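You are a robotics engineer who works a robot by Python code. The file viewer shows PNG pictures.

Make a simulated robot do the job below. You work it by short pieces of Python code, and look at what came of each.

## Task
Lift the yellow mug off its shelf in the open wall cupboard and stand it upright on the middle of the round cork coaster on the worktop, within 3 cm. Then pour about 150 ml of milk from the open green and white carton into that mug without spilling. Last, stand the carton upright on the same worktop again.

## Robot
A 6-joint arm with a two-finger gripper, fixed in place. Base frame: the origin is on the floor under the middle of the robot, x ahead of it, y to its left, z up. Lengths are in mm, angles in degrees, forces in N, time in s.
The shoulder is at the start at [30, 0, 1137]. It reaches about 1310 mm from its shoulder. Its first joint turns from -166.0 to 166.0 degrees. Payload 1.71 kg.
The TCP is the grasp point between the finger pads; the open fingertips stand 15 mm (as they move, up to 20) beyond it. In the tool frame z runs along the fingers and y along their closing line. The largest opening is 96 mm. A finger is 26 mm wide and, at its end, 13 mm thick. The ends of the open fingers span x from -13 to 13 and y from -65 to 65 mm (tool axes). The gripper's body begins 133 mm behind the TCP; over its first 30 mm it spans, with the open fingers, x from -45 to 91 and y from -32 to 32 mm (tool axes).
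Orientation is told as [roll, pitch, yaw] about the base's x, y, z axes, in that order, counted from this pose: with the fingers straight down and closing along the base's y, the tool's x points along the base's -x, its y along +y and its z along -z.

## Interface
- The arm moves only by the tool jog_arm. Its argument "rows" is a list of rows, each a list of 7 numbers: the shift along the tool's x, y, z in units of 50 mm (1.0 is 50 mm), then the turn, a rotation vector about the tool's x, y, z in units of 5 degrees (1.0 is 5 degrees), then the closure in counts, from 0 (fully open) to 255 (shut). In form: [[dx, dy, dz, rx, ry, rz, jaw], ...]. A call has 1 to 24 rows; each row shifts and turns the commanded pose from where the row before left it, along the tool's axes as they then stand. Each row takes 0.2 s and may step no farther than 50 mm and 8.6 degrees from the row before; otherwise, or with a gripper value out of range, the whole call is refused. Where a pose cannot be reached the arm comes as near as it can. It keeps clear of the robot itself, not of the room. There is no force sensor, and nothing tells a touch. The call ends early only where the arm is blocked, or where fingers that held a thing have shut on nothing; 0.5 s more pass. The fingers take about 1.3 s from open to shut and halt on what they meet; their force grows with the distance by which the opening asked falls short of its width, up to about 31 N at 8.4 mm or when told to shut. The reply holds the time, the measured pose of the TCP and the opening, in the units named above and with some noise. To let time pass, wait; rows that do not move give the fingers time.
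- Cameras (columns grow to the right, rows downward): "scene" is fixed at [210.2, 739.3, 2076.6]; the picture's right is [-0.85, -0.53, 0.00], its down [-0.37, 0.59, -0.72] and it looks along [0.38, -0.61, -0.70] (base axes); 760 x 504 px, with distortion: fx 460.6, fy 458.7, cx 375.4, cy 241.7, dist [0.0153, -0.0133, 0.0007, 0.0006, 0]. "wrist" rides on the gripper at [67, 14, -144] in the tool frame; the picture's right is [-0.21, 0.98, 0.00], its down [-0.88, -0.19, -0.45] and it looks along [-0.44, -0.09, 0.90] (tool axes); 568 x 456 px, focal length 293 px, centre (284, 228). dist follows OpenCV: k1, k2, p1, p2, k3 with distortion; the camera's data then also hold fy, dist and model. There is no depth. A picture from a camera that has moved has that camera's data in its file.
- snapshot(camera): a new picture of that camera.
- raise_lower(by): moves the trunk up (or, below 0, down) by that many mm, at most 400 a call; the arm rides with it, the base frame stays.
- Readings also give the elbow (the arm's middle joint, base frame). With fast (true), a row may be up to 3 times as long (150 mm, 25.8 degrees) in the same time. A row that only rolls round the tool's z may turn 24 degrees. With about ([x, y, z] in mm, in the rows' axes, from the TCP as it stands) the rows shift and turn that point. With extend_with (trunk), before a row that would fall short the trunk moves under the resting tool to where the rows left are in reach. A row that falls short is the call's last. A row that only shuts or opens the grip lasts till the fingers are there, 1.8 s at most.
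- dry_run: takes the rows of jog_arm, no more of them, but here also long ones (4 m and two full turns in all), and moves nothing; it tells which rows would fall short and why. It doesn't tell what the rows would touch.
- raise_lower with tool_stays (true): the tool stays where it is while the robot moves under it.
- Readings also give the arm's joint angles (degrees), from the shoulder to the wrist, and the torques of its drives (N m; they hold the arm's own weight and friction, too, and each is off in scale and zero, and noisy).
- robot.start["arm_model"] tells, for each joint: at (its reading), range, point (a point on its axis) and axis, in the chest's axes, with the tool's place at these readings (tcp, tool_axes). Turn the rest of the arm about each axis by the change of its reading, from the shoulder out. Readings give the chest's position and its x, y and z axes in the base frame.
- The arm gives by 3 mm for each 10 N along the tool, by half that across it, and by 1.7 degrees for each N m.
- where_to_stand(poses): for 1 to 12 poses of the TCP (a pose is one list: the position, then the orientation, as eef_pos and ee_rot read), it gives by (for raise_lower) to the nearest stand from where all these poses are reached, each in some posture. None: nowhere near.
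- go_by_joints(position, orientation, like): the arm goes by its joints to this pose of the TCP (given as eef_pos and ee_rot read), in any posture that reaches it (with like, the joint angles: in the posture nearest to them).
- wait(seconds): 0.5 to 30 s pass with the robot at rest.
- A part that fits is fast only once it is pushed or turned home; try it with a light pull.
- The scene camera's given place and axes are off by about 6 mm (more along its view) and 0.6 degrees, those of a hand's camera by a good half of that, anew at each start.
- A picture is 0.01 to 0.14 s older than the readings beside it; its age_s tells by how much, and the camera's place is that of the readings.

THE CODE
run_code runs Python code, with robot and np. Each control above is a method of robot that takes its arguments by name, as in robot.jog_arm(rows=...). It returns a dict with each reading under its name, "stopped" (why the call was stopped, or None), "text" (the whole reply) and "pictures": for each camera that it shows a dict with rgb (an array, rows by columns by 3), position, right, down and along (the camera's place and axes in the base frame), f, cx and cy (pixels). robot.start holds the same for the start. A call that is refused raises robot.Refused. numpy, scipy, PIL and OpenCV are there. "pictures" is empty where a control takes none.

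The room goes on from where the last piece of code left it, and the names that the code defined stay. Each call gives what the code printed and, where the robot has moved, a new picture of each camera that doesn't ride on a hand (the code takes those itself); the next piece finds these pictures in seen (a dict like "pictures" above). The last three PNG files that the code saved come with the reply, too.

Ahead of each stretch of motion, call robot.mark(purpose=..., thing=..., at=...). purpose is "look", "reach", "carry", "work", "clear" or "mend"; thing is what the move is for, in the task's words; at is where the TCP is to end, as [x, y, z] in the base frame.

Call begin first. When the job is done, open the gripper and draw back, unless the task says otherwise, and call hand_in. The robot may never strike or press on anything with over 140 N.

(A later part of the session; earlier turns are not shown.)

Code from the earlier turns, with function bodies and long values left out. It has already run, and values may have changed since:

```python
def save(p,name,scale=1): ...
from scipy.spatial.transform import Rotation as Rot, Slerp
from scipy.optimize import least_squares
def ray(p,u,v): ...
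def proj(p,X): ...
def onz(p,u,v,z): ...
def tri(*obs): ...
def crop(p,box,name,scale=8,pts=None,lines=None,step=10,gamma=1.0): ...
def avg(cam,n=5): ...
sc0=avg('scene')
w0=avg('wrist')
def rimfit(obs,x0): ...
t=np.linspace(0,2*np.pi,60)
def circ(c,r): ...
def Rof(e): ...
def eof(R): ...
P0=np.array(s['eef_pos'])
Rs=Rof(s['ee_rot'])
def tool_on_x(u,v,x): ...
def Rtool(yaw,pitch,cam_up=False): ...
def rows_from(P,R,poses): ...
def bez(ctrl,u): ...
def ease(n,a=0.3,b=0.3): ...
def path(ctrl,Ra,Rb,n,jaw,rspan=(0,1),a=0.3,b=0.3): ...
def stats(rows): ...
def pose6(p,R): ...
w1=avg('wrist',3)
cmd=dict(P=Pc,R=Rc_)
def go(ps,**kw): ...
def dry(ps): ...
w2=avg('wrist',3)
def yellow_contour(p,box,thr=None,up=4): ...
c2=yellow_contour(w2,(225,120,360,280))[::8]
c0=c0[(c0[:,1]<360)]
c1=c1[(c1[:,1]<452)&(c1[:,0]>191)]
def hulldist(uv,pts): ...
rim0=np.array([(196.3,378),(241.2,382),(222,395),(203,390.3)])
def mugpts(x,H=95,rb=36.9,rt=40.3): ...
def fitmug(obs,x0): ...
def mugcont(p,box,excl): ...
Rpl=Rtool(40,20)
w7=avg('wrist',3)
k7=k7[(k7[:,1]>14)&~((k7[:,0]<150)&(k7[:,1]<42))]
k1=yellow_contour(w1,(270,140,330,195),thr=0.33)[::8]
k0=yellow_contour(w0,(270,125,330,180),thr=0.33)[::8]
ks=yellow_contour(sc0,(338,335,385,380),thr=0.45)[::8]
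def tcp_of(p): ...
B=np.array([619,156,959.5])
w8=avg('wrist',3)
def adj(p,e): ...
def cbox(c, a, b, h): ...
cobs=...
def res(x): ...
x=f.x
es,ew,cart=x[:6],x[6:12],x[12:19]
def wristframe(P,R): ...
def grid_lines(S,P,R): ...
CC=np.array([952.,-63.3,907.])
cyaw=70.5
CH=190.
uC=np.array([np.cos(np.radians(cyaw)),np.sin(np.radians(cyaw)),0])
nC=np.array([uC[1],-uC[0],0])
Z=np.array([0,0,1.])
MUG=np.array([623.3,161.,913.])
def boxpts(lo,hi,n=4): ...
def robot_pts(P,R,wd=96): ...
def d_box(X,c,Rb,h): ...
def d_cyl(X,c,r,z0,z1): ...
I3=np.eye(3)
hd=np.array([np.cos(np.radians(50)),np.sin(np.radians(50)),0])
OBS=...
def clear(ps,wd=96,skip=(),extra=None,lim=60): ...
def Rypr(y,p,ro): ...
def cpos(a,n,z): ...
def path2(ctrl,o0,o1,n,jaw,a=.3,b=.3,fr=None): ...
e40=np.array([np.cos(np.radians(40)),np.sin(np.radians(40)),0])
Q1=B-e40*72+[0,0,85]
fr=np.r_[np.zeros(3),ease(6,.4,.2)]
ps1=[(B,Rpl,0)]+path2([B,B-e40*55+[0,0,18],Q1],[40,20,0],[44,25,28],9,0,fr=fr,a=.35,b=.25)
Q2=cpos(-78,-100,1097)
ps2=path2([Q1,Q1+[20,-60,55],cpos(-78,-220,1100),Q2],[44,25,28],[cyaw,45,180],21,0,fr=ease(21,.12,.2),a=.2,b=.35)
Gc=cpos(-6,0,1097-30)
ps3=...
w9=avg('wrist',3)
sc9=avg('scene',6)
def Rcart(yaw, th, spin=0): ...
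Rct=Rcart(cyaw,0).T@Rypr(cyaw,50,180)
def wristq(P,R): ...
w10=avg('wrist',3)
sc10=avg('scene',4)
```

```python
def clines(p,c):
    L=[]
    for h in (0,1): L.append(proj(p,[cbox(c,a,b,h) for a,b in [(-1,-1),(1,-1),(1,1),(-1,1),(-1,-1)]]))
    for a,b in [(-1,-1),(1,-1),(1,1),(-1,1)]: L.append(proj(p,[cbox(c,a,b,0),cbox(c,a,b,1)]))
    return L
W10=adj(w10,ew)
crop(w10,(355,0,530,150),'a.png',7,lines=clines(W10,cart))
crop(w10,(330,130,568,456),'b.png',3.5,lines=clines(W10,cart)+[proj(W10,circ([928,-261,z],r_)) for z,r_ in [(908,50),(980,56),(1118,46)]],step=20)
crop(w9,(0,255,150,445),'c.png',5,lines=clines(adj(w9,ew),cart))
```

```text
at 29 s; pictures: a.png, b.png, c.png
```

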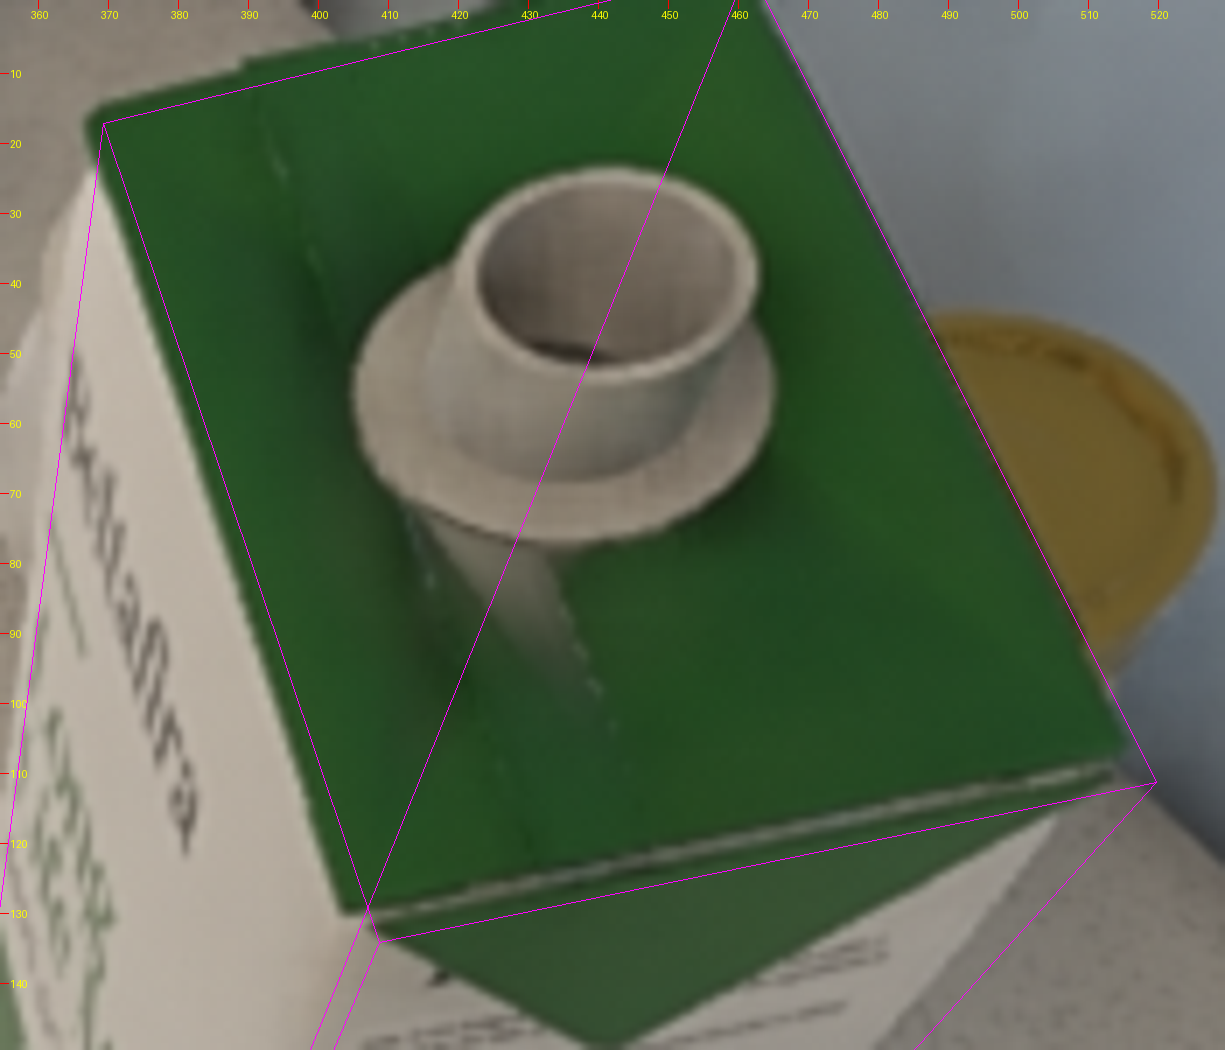

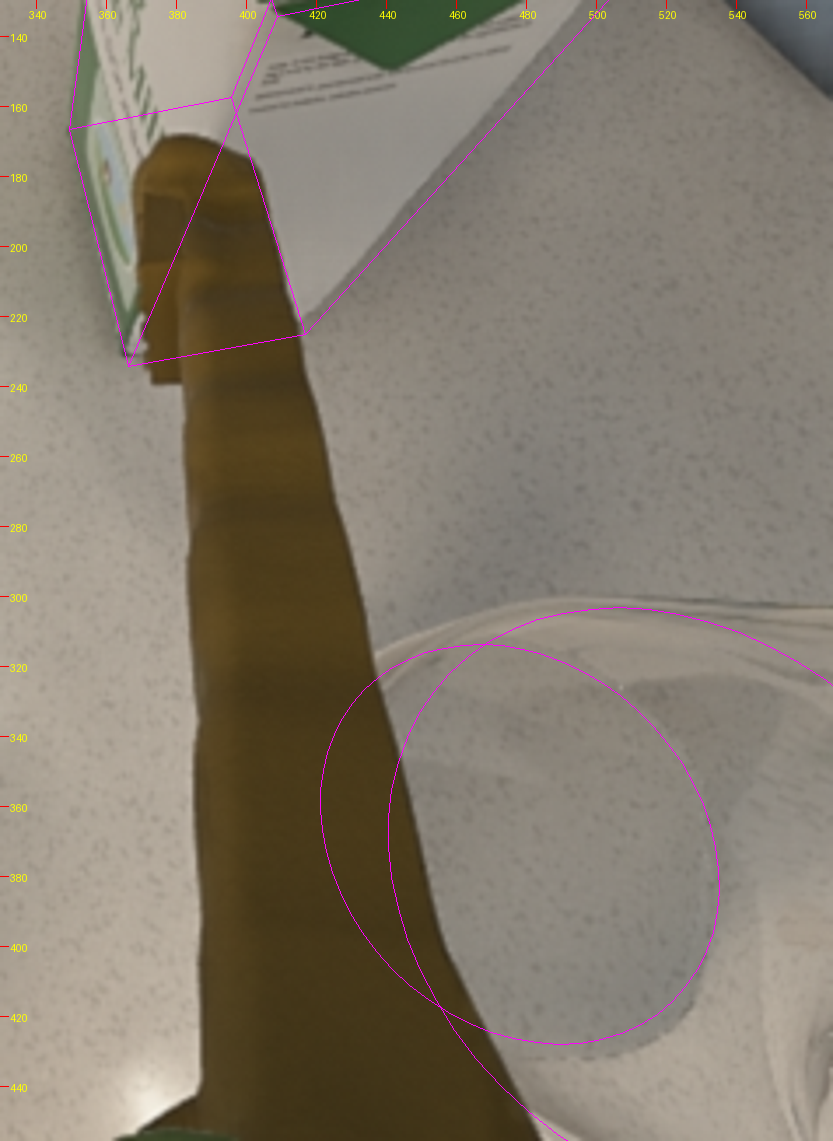

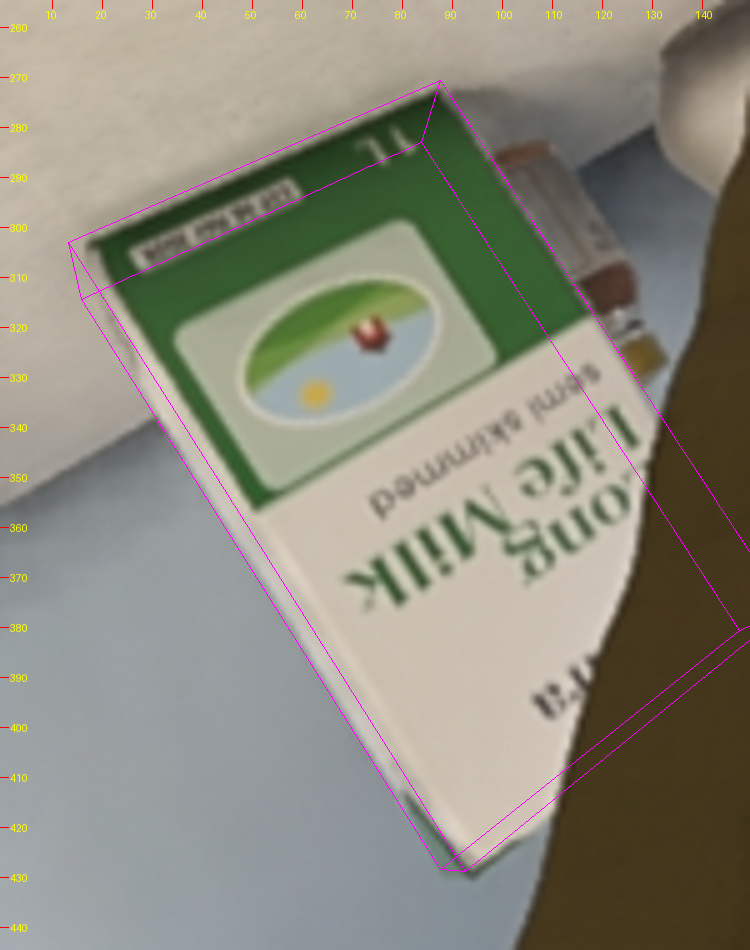

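```python
cobs+=[('w10',(1,-1,1),(366.3,15.5)),('w10',(-1,-1,1),(403.7,131)),('w10',(-1,1,1),(516.5,108)),('w10',(-1,-1,0),(364.8,231)),('w10',(1,-1,0),(349,166)),
       ('w9',(-1,-1,0),(16.3,302.7)),('w9',(1,-1,0),(88.2,272)),('w9',(-1,-1,1),(94,430))]
W=dict(w0=w0,w1=w1,w2=w2,w7=w7,w8=w8,w9=w9,w10=w10)
import inspect
def res(x):
    es,ew,c,k,m=x[:6],x[6:12],x[12:19],x[19:23],x[23:29]; pts=x[29:41].reshape(4,3); pe=x[41:].reshape(-1,6)
    C={n:adj(p,ew+pe[i]) for i,(n,p) in enumerate(W.items())};C['sc0']=adj(sc0,es)
    o=[es/[5,5,9,.5,.5,.5],ew/[2.5,2.5,3,.3,.3,.3],(pe/[.7,.7,.7,.07,.07,.07]).ravel()]
    for n,abh,uv in cobs: o.append((proj(C[n],cbox(c,*abh))[0]-uv)/0.6)
    X=circ(k[:3],k[3])
    for n,cc in [('w7',k7),('w1',k1),('w0',k0),('sc0',ks)]: o.append(hulldist(proj(C[n],X if n!='sc0' else np.vstack([X,X-[0,0,5]])),cc)/0.5*np.sqrt(6/len(cc)))
    X=np.vstack([circ([m[0],m[1],m[2]],m[4]),circ([m[0],m[1],m[3]],m[5])])
    for n,cc in [('w2',c2),('w1',c1),('w0',np.vstack([c0,rim0,rim0,rim0]))]: o.append(hulldist(proj(C[n],X),cc)/0.7*np.sqrt(6/len(cc)))
    o.append((proj(C['sc0'],[m[0],m[1],m[3]])[0]-(317.6,129.8))/0.5)
    o.append((proj(C['sc0'],[623,160.5,k[2]+m[3]-m[2]])[0]-(360.4,338.3))/1.0)
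    for X,ob in zip(pts,[[('sc0',342,447),('w0',372.5,101),('w1',394.2,105.8)],[('sc0',381.5,282.5),('w0',220,197),('w1',207.8,220.3),('w10',224.5,331)],[('sc0',413.2,215.3),('w0',117.7,242),('w1',92.3,266.3)],[('w7',77,235.5),('w1',297.5,323),('w0',294.5,284),('w8',89.3,267.5)]]):
        for n,u,v in ob: o.append((proj(C[n],X)[0]-(u,v))/0.8)
    o.append([(k[2]-c[2]-6)/1,(pts[0,2]-c[2])/1,(pts[1,2]-c[2]-2)/2,(k[2]-(m[2]-463))/1.5])
    return np.concatenate([np.ravel(a) for a in o])
f=least_squares(res,np.r_[x,np.zeros(12)],loss='soft_l1');xx=f.x
np.set_printoptions(precision=2,suppress=True)
es,ew,cart=xx[:6],xx[6:12],xx[12:19]
print(es,ew,'\ncarton',cart,'\ncoaster',xx[19:23],'\nmug',xx[23:29],np.std(f.fun))
W10=adj(w10,ew+xx[-6:]);W9=adj(w9,ew+xx[-12:-6])
ztop=cart[2]+cart[6]
fl=np.array([(404.5,55),(465.3,55),(436,77),(412,70.5),(410,42.5),(455,71.5)])
f1=least_squares(lambda x:hulldist(proj(W10,circ([x[0],x[1],ztop+1.5],x[2])),fl),[952,-63,17.]);print('flange',f1.x)
no=np.array([(419.3,39),(463,38),(442,23.2),(440,54),(426,28),(457,48.5)]);ni=np.array([(422.5,38.5),(459.7,38),(441.5,25.6),(440.5,51.7)])
f2=least_squares(lambda x:np.r_[hulldist(proj(W10,circ([*f1.x[:2],ztop+x[0]],x[1])),no),hulldist(proj(W10,circ([*f1.x[:2],ztop+x[0]],x[2])),ni)],[14,12,10.]);print('neck h,ro,ri',f2.x,f2.fun)
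# pads with corrected camera
Wq=adj(w0,ew)
def tool_on_x2(u,v,x):
    o,r=ray(Wq,u,v);o=Rs.T@(o-P0);r=Rs.T@r
    return o+r*(x-o[0])/r[0]
for n,(u,v,x_) in dict(Lrear_top=(188.8,241,9),Lrear_bot=(201,270,-9),Rrear_top=(369.5,205,9),Rrear_bot=(372.8,239.3,-9)).items(): print(n,tool_on_x2(u,v,x_))
print(tcp_of(w10)[0],cmd['P'])
```

```text
[-3.84  0.9  -9.09 -0.13  0.05  0.24] [ 1.74  1.97  3.53 -0.14 -0.02 -0.03] 
carton [951.76 -63.22 910.17  70.12  88.52  57.47 189.77] 
coaster [623.9  162.14 915.97  48.93] 
mug [ 873.3   -52.1  1378.45 1472.28   36.38   39.71] 0.2638836788957253
flange [951.67 -62.79  16.32]
neck h,ro,ri [11.7  10.92  9.33] [-0.14  0.45 -0.01 -0.01 -0.33 -0.07 -0.25  0.38 -0.24  0.03]
Lrear_top [  9.   -40.27 -22.8 ]
Lrear_bot [ -9.   -41.38 -20.1 ]
Rrear_top [  9.    42.29 -21.35]
Rrear_bot [ -9.    42.64 -20.44]
[ 827.73 -104.99 1098.02] [ 831.7  -103.45 1097.  ]
at 29 s; pictures: none, as the robot has not moved
```

```python
np.set_printoptions(precision=1,suppress=True)
CC=np.array([951.7,-63.,909.]);cyaw=70.1
uC=np.array([np.cos(np.radians(cyaw)),np.sin(np.radians(cyaw)),0]);nC=np.array([uC[1],-uC[0],0])
OFF=np.array([3.2,0.4,-1.6])
Gc=cpos(-6,0,1067)
ps3=path2([cmd['P']-OFF,cpos(-82,-20,1096),cpos(-92,14,1094),cpos(-85,0,1094),cpos(-40,0,1083),Gc],[70.5,45,180],[cyaw,50,180],16,0,a=.2,b=.4,fr=np.r_[np.zeros(7),ease(9)])
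clear(ps3)
def off(ps): return [(np.array(p)+OFF,R,j) for p,R,j in ps]
dry(off(ps3))
```

```text
{('fing', 'carton'): (11.3, 15), ('cam', 'cup'): (59.9, 0), ('j6', 'cup'): (26.6, 5), ('fing', 'jug'): (17.8, 6), ('body', 'jug'): (22.8, 12), ('disc', 'cup'): (41.6, 8), ('lever', 'cup'): (27.8, 15), ('fing', 'jar'): (58.4, 15)}
(16, 14.3, 0.7) every row is in reach
at 29 s; pictures: scene
```

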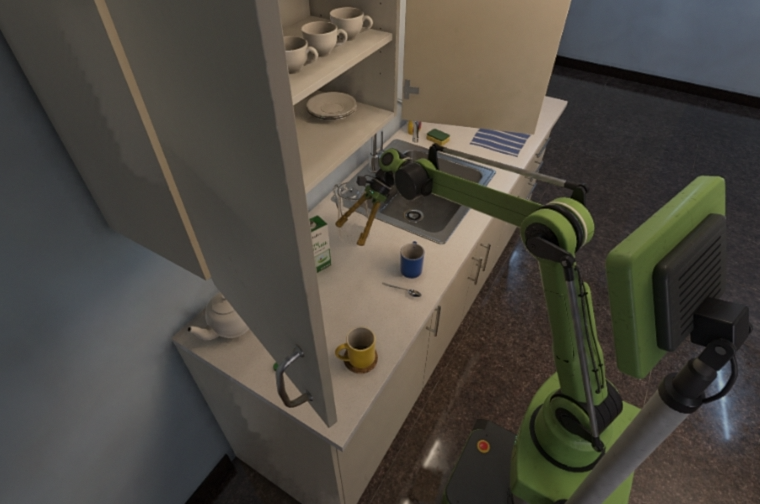

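```python
r=go(off(ps3))
w11=avg('wrist',3); sc11=avg('scene',4); save(w11,'w11.png',2)
print(tcp_of(w11)[0],Gc)
crop(w11,(160,90,420,350),'a.png',4,lines=clines(adj(w11,ew),cart),step=20)
crop(sc11,(290,110,490,290),'c.png',5,gamma=0.7)
```

```text
time: 33.0
eef_pos: [950.3, -68.8, 1065.1]
ee_rot: [0.5, 40.2, -109.7]
width: 96.3
joint angles: [14.6, 39.5, 0.0, 98.6, 40.3, 85.7, 93.3]
joint torques: [0.07, -39.95, 0.59, -19.31, 1.13, -0.33, -0.34]
elbow: [337.9, -78.8, 1342.7]
joints allow a turn about the tool's z of: [70.0, -260.0]
trunk travel left (down, up): [-124.0, 266.0]
chest position: [15.5, 0.8, 956.2]
chest axes: [[0.9999, 0.0, -0.0159], [0.0, 1.0, -0.0001], [0.0159, 0.0001, 0.9999]]
stopped None err [-2.6 -0.6 -0.3] [ 0.1 -0.4 -0.1] []
[ 949.7  -68.4 1066.5] [ 949.7  -68.6 1067. ]
at 33 s; pictures: scene, w11.png, a.png, c.png
```

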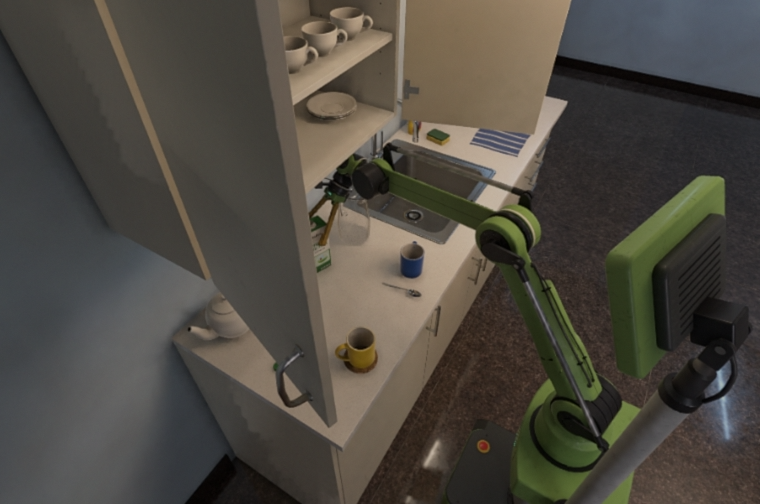

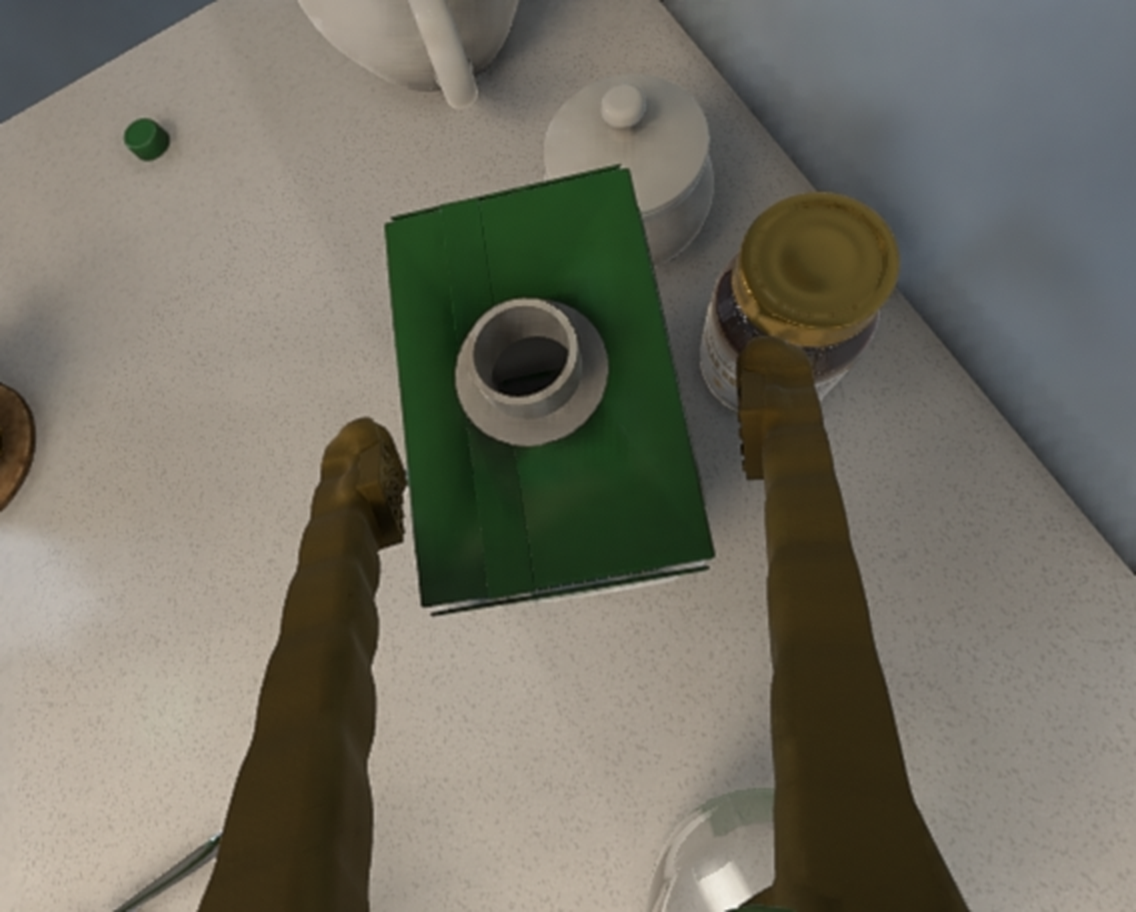

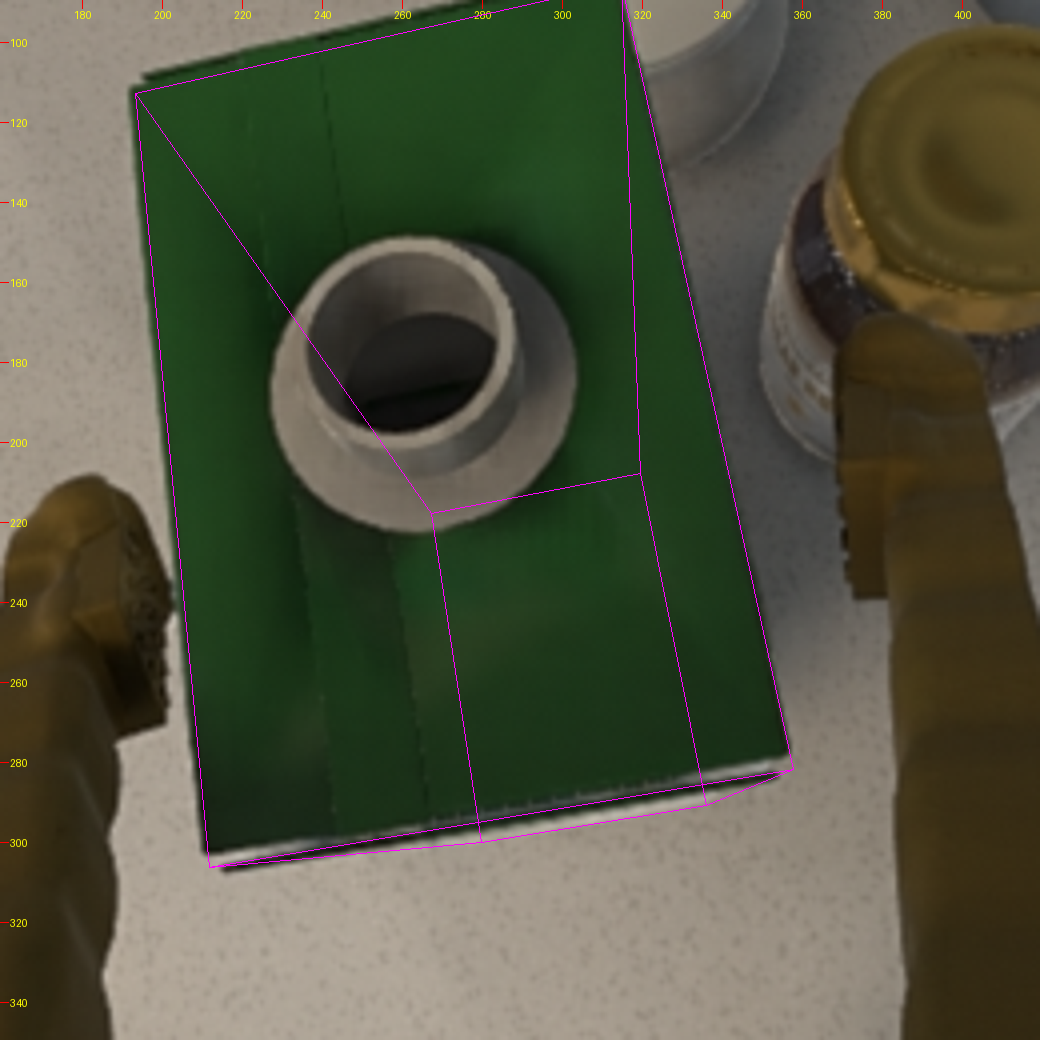

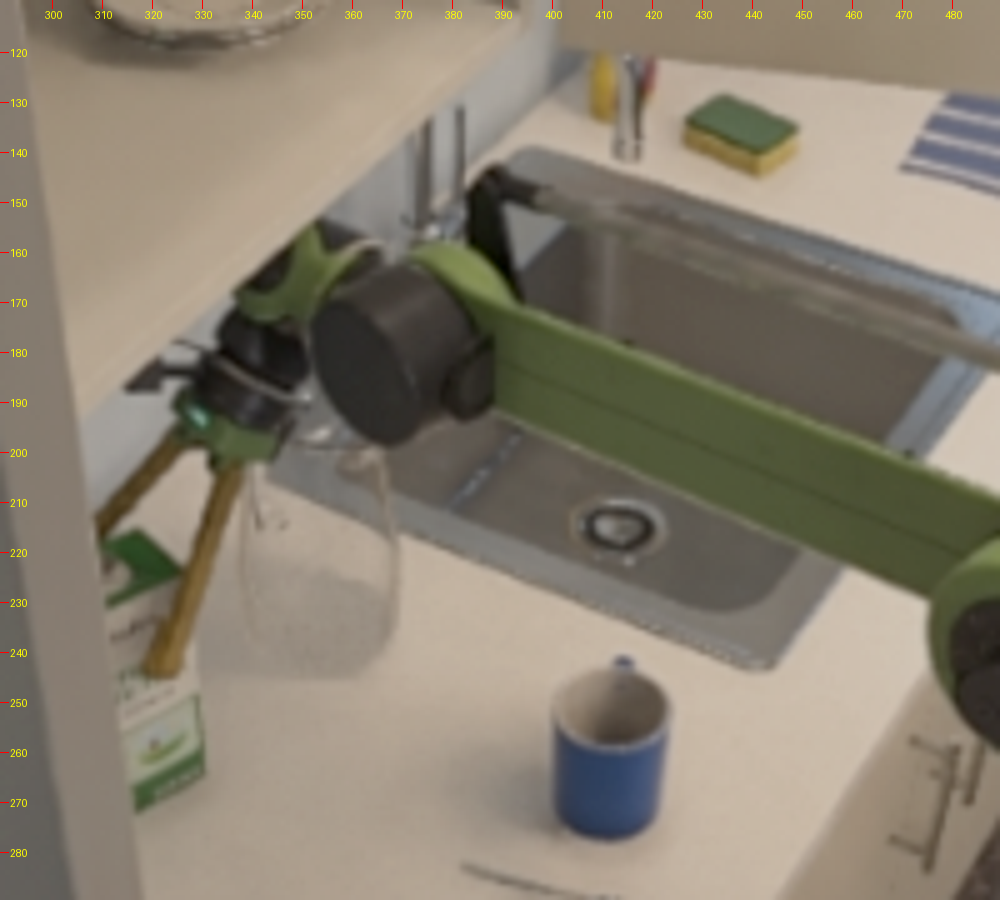

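```python
w11b=avg('wrist',12)
W11=adj(w11b,ew)
crop(w11b,(225,140,305,225),'a.png',11,gamma=0.4)
for uv in [(250,190.7),(262,187.7),(275,184.7)]:
    o,r_=ray(W11,*uv);X=o+r_*(43-(o-CC)@uC)/(r_@uC);print(X,(X-CC)@nC)
tq0=r['joint torques']
r=go([(cmd['P'],cmd['R'],255)]*3)
w12=avg('wrist',3); save(w12,'w12.png',2)
```

```text
[941.1 -13.4 997.1] -26.880365097717455
[950.6 -16.9 998.3] -16.70603709501009
[960.7 -20.5 999.1] -5.960928810210563
time: 34.3
eef_pos: [950.3, -68.9, 1065.2]
ee_rot: [-0.1, 40.0, -110.0]
width: 66.8
joint angles: [14.6, 39.6, 0.0, 98.4, 40.1, 85.9, 93.6]
joint torques: [0.16, -40.58, 0.57, -20.26, 1.18, -0.52, -0.37]
elbow: [340.8, -82.1, 1340.0]
joints allow a turn about the tool's z of: [70.0, -260.0]
trunk travel left (down, up): [-124.0, 266.0]
chest position: [15.5, 0.7, 956.2]
chest axes: [[0.9999, 0.0, -0.0159], [0.0, 1.0, 0.0], [0.0159, 0.0, 0.9999]]
stopped None err [-2.6 -0.7 -0.2] [ 0.   0.1 -0. ] []
at 34 s; pictures: scene, a.png, w12.png
```

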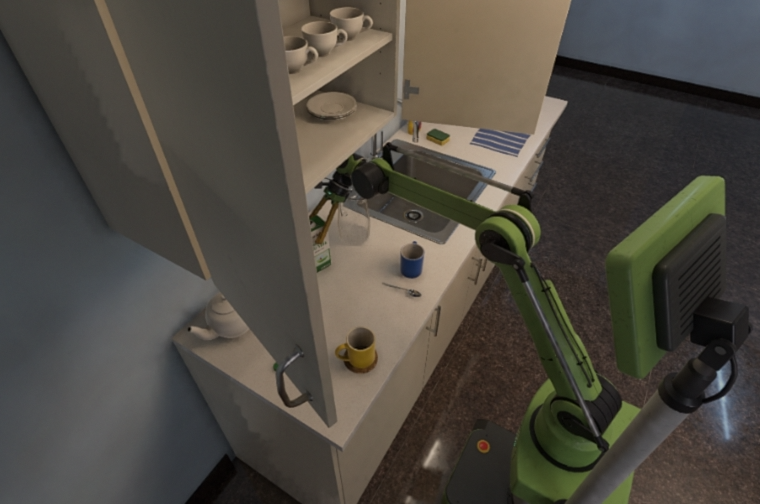

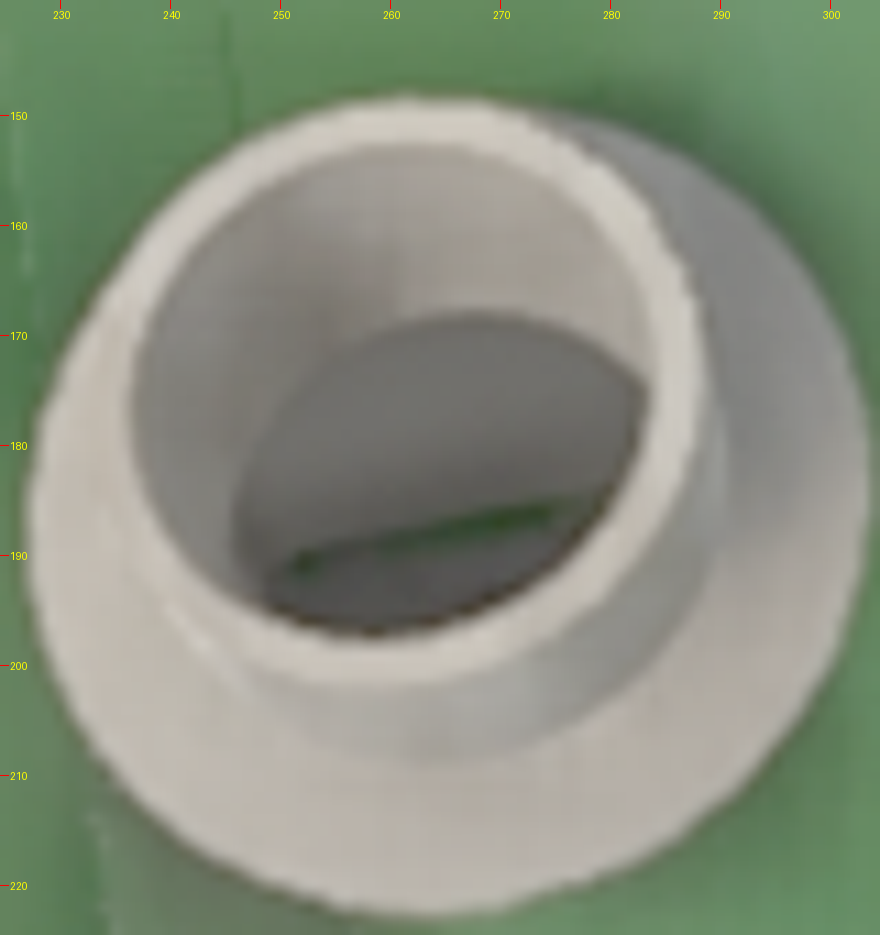

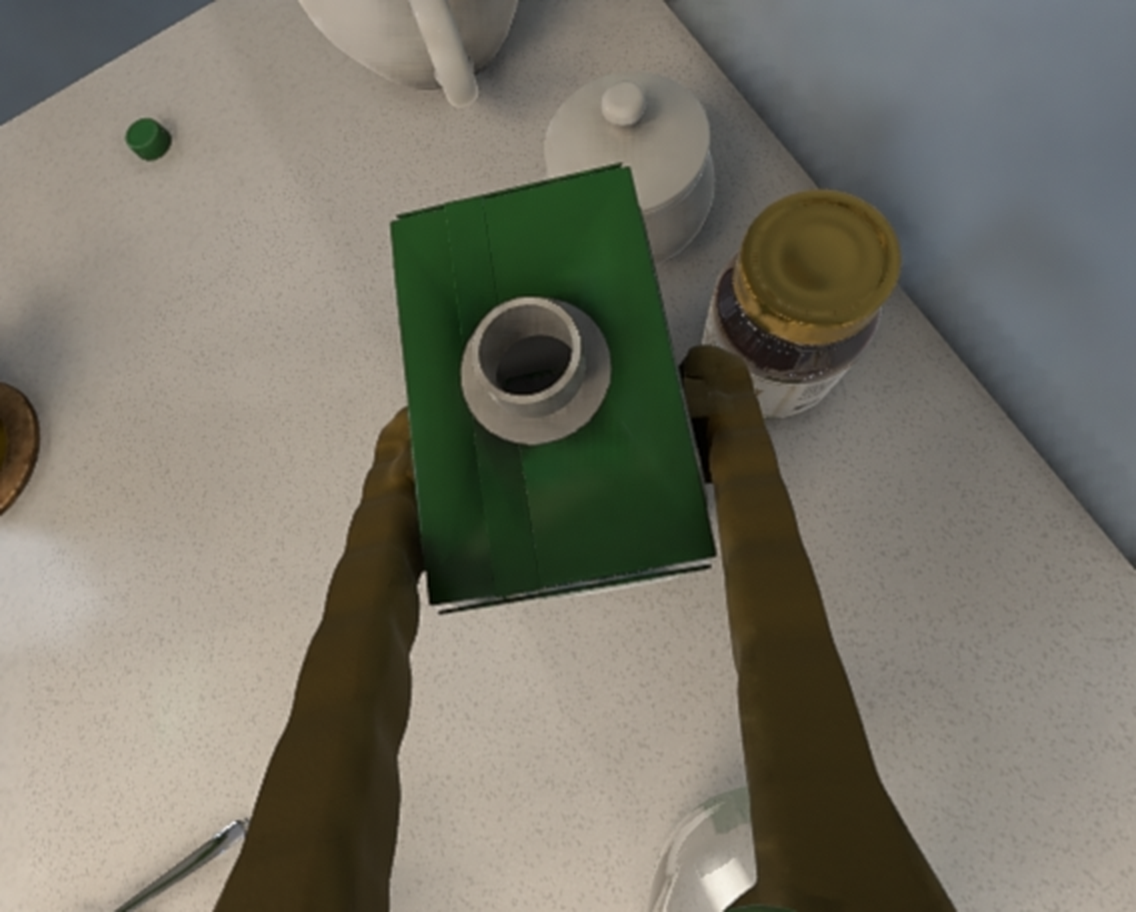

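```python
robot.mark(purpose="carry",thing="green and white milk carton",at=[715,170,1085])
Rg=cmd['R'].copy();Gcmd=cmd['P'].copy()
r=go(path([cmd['P'],cmd['P']+[0,0,12]],Rg,Rg,4,255))
w13=avg('wrist',6); save(w13,'w13.png',2)
print(tcp_of(w12)[0],tcp_of(w13)[0])
crop(w12,(170,70,410,330),'a.png',4,step=20,gamma=0.55)
crop(w13,(170,70,410,330),'b.png',4,step=20,gamma=0.55)
```

```text
time: 35.6
eef_pos: [950.6, -68.5, 1078.2]
ee_rot: [0.0, 39.9, -109.9]
width: 66.8
joint angles: [14.6, 39.2, 0.0, 97.1, 40.1, 85.9, 93.5]
joint torques: [-1.12, -42.26, 0.54, -22.17, 1.95, -0.44, -0.37]
elbow: [335.6, -79.1, 1342.6]
joints allow a turn about the tool's z of: [70.0, -260.0]
trunk travel left (down, up): [-124.0, 266.0]
chest position: [15.7, 0.7, 956.2]
chest axes: [[0.9999, 0.0, -0.0161], [0.0, 1.0, 0.0001], [0.0161, -0.0001, 0.9999]]
stopped None err [-2.3 -0.3  0.8] [-0.1  0.   0. ] []
[ 949.5  -69.6 1065.3] [ 949.3  -70.3 1078.4]
at 36 s; pictures: scene, w13.png, a.png, b.png
```

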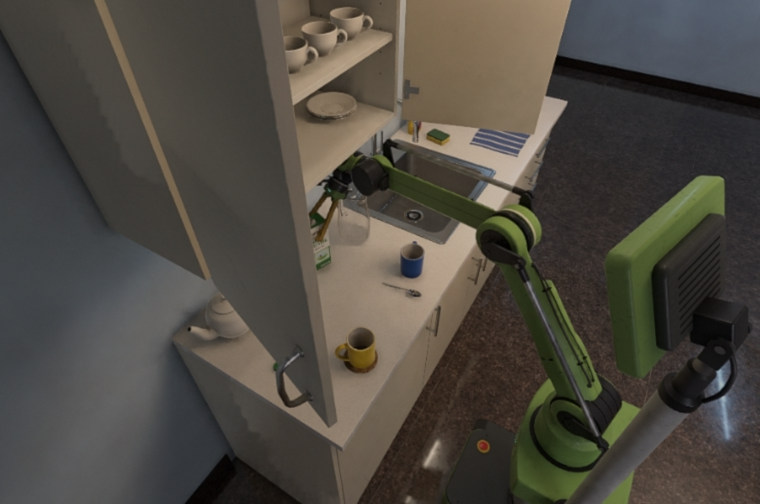

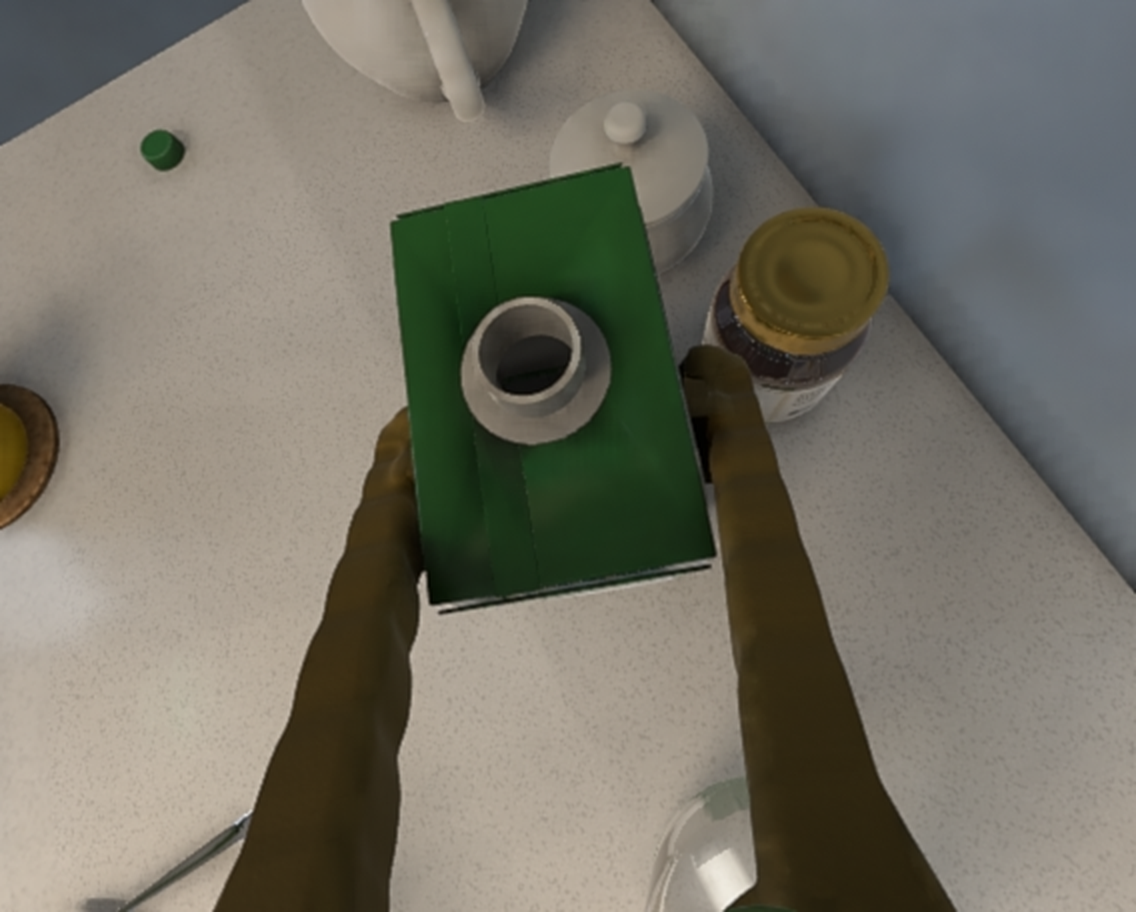

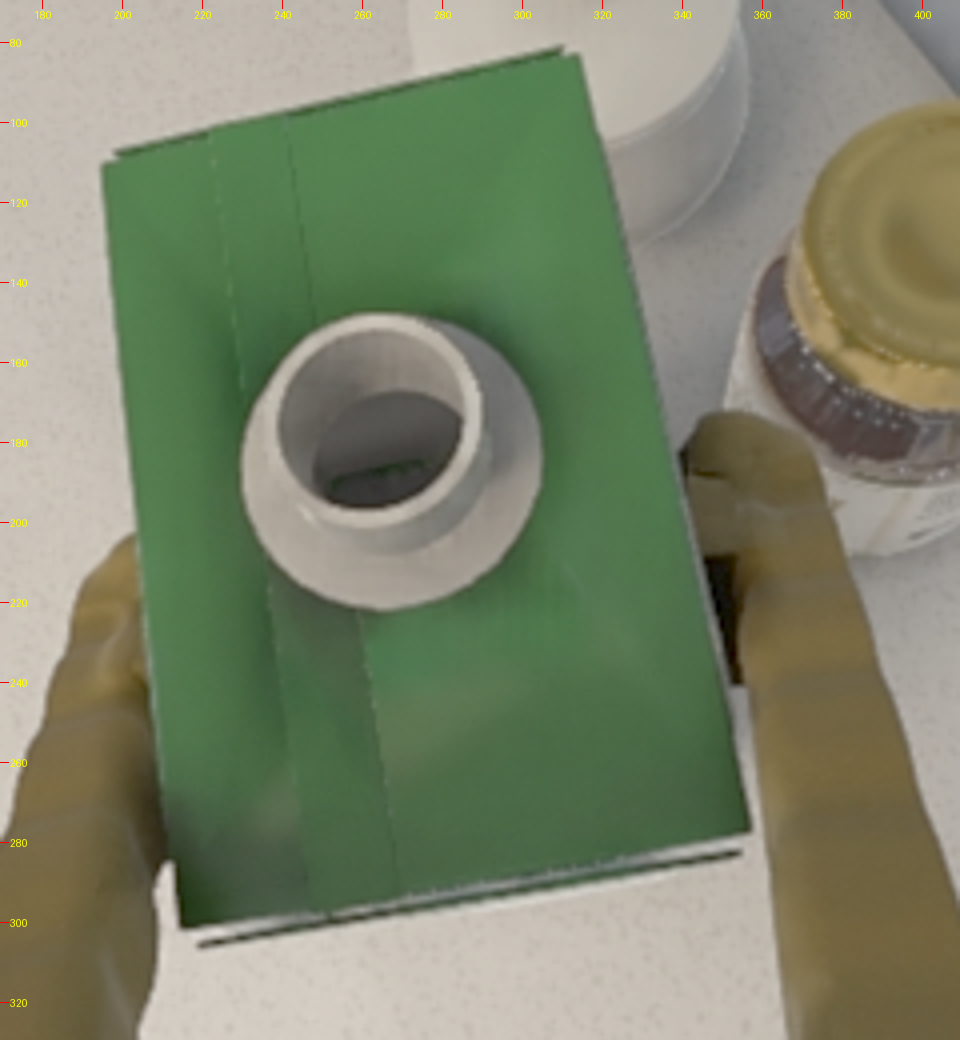

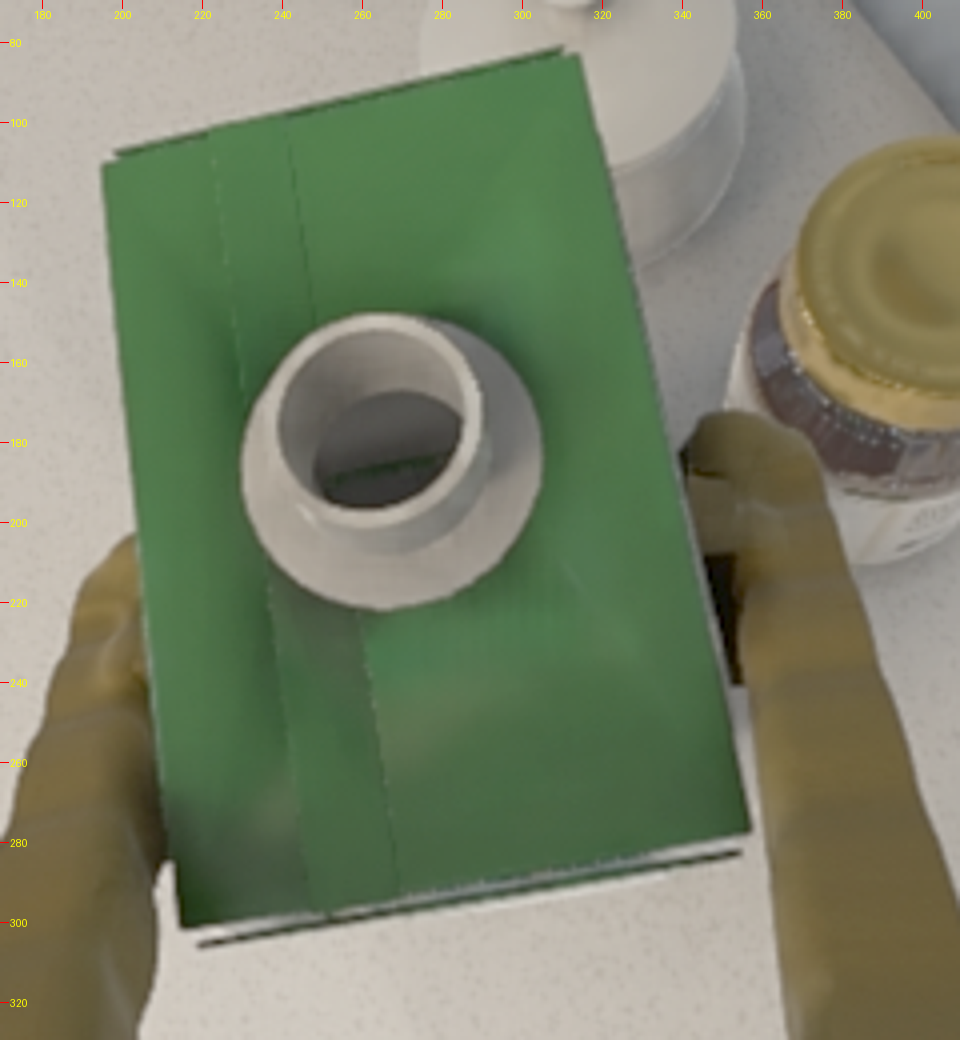

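```python
Pg=np.array([950.,-69.,1065.3])
Rk0=Rcart(cyaw,0);Rct=Rk0.T@Rg
M0=np.array([951.9,-62.9,1111.5])
tM=Rk0.T@(Pg-M0)   # TCP relative to neck mouth, carton axes
print(tM)
def tool_from(M,yaw,th,spin):
    Rk=Rcart(yaw,th,spin);return (np.array(M)+Rk@tM,Rk@Rct,255)
cp=np.vstack([boxpts([-44,-28.7,-202],[44,28.7,-12],13),boxpts([-11,-11,-12],[11,11,0],3)])
held=(cp-tM)@Rct
# mug from w9 and w10
c9=mugcont(w9,(165,45,330,215),[(0,0,600,100),(0,0,190,140),(240,148,600,400)])
c10=mugcont(w10,(0,105,120,210),[(0,0,600,170),(0,0,6,400),(55,0,600,400)])
rim9=np.array([(320.3,149),(241,208.5),(290,185.5),(262,203),(310,168)]);rim10=np.array([(35,112.3),(12,117.5)])
def res(x):
    X=np.vstack([circ([x[0],x[1],x[2]-94],36.6),circ(x[:3],40)])
    return np.r_[hulldist(proj(W9,X),np.vstack([c9,rim9,rim9])),hulldist(proj(W10,X),np.vstack([c10,rim10,rim10,rim10]))]
f=least_squares(res,[623,161,1009.],loss='soft_l1');print('mug rim',f.x,np.std(f.fun));RIM=f.x
MUG=np.array([RIM[0],RIM[1],914.])
OBS['mug']=lambda X:d_cyl(X,MUG,41,907,1010)
PY=100;dP=np.array([np.cos(np.radians(PY+90)),np.sin(np.radians(PY+90)),0])
M70=RIM-dP*22+[0,0,66]
n=24
Ms=path([M0+[0,0,12],M0+[-45,55,35],[800,120,1150],M70-dP*50+[0,0,35],M70],I3,I3,n,255,a=.3,b=.4)
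fy=ease(n,.3,.4);ft=np.r_[np.zeros(7),ease(n-7,.3,.4)]
ps4=[tool_from(Ms[i][0],cyaw+(PY-cyaw)*fy[i],70*ft[i],12*ft[i]) for i in range(n)]
clear(ps4,67,skip=('carton',),extra=held)
Mp=RIM-dP*18+[0,0,54]
for th in (84,90,96,100): clear([tool_from(Mp,PY,th,12)],67,skip=('carton',),extra=held)
dry(off(ps4))
dry(off(ps4[3::4]+[tool_from(Mp,PY,th,12) for th in (84,90,96,100)]))
```

```text
[ -6.4  -0.3 -46.2]
mug rim [ 624.   161.9 1010.9] 1.638999826312202
{('body', 'jug'): (37.5, 0), ('j6', 'cup'): (15.1, 7), ('disc', 'cup'): (31.5, 1), ('lever', 'cup'): (28.5, 0), ('held', 'top'): (15.3, 0), ('held', 'jar'): (41.5, 0), ('held', 'sugar'): (56.3, 3), ('cam', 'cup'): (59.0, 9), ('fing', 'mug'): (7.7, 23), ('held', 'handle'): (23.3, 23), ('fing', 'handle'): (26.3, 23), ('held', 'mug'): (24.5, 23)}
{('fing', 'mug'): (6.4, 0), ('fing', 'handle'): (31.4, 0), ('held', 'mug'): (17.2, 0), ('held', 'handle'): (24.3, 0)}
{('fing', 'mug'): (10.3, 0), ('fing', 'handle'): (36.6, 0), ('held', 'mug'): (18.9, 0), ('held', 'handle'): (28.7, 0)}
{('fing', 'mug'): (15.3, 0), ('fing', 'handle'): (42.0, 0), ('body', 'mug'): (57.6, 0), ('held', 'mug'): (21.1, 0), ('held', 'handle'): (30.2, 0)}
{('fing', 'mug'): (18.8, 0), ('fing', 'handle'): (45.2, 0), ('body', 'mug'): (54.1, 0), ('held', 'mug'): (22.6, 0), ('held', 'handle'): (31.3, 0)}
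(24, 22.2, 6.1) every row is in reach
(10, 83.6, 24.3) every row is in reach
at 36 s; pictures: scene
```

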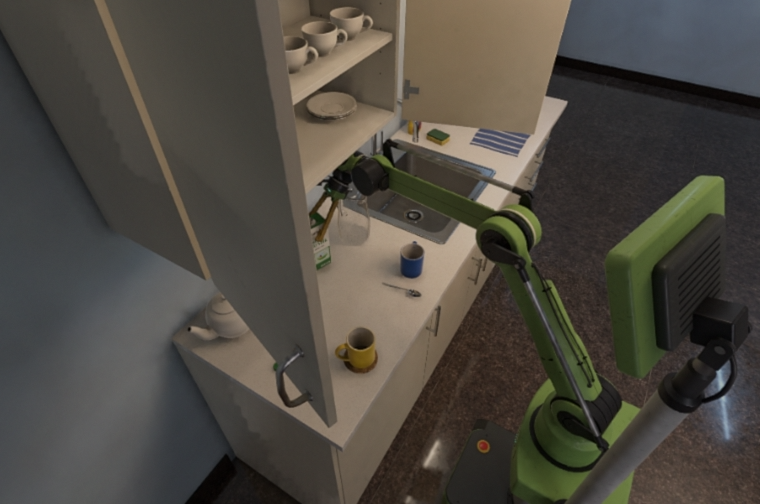

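```python
M70=RIM-dP*20+[0,0,80];TH0=68
Ms=path([M0+[0,0,12],M0+[-50,45,20],[800,110,1125],M70-dP*55+[0,0,40],M70],I3,I3,n,255,a=.3,b=.4)
fy=np.r_[np.zeros(4),ease(n-4,.3,.4)]
ps4=[tool_from(Ms[i][0],cyaw+(PY-cyaw)*fy[i],TH0*ft[i],12*ft[i]) for i in range(n)]
clear(ps4,67,skip=('carton',),extra=held)
mind=min(OBS[o](X).min() for p,R_,j in ps4 for X in list(robot_pts(p,R_,67).values())+[held@R_.T+p] for o in OBS if o!='carton')
print(mind); assert mind>14
robot.mark(purpose="carry",thing="green and white milk carton",at=[float(v) for v in ps4[-1][0]])
r=go(off(ps4))
w14=avg('wrist',4); sc14=avg('scene',4); save(w14,'w14.png',2)
print(tcp_of(w14)[0],ps4[-1][0])
crop(sc14,(290,250,460,390),'c.png',6,gamma=0.7)
```

```text
{('body', 'jug'): (36.9, 0), ('j6', 'cup'): (26.4, 6), ('disc', 'cup'): (32.6, 0), ('lever', 'cup'): (29.3, 0), ('held', 'top'): (14.8, 0), ('held', 'jar'): (41.7, 0), ('fing', 'mug'): (16.7, 23), ('fing', 'handle'): (33.0, 23), ('held', 'mug'): (34.8, 23), ('held', 'handle'): (32.1, 23)}
14.780334101695416
time: 40.8
eef_pos: [689.1, 166.4, 1073.2]
ee_rot: [65.5, 5.5, -38.7]
width: 66.8
joint angles: [2.1, 3.5, 0.0, 125.6, 61.8, 58.9, 20.7]
joint torques: [-0.84, -18.38, 0.51, -19.08, 2.42, -0.93, -0.59]
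elbow: [60.8, -2.3, 1453.4]
joints allow a turn about the tool's z of: [150.0, -190.0]
trunk travel left (down, up): [-124.0, 266.0]
chest position: [15.7, 0.7, 956.1]
chest axes: [[0.9999, 0.0, -0.0162], [0.0, 1.0, 0.0], [0.0162, 0.0, 0.9999]]
stopped None err [-1.6 -0.9 -0.3] [-0.   0.2  0.1] []
[ 688.3  166.  1071.7] [ 687.5  166.9 1075.1]
at 41 s; pictures: scene, w14.png, c.png
```

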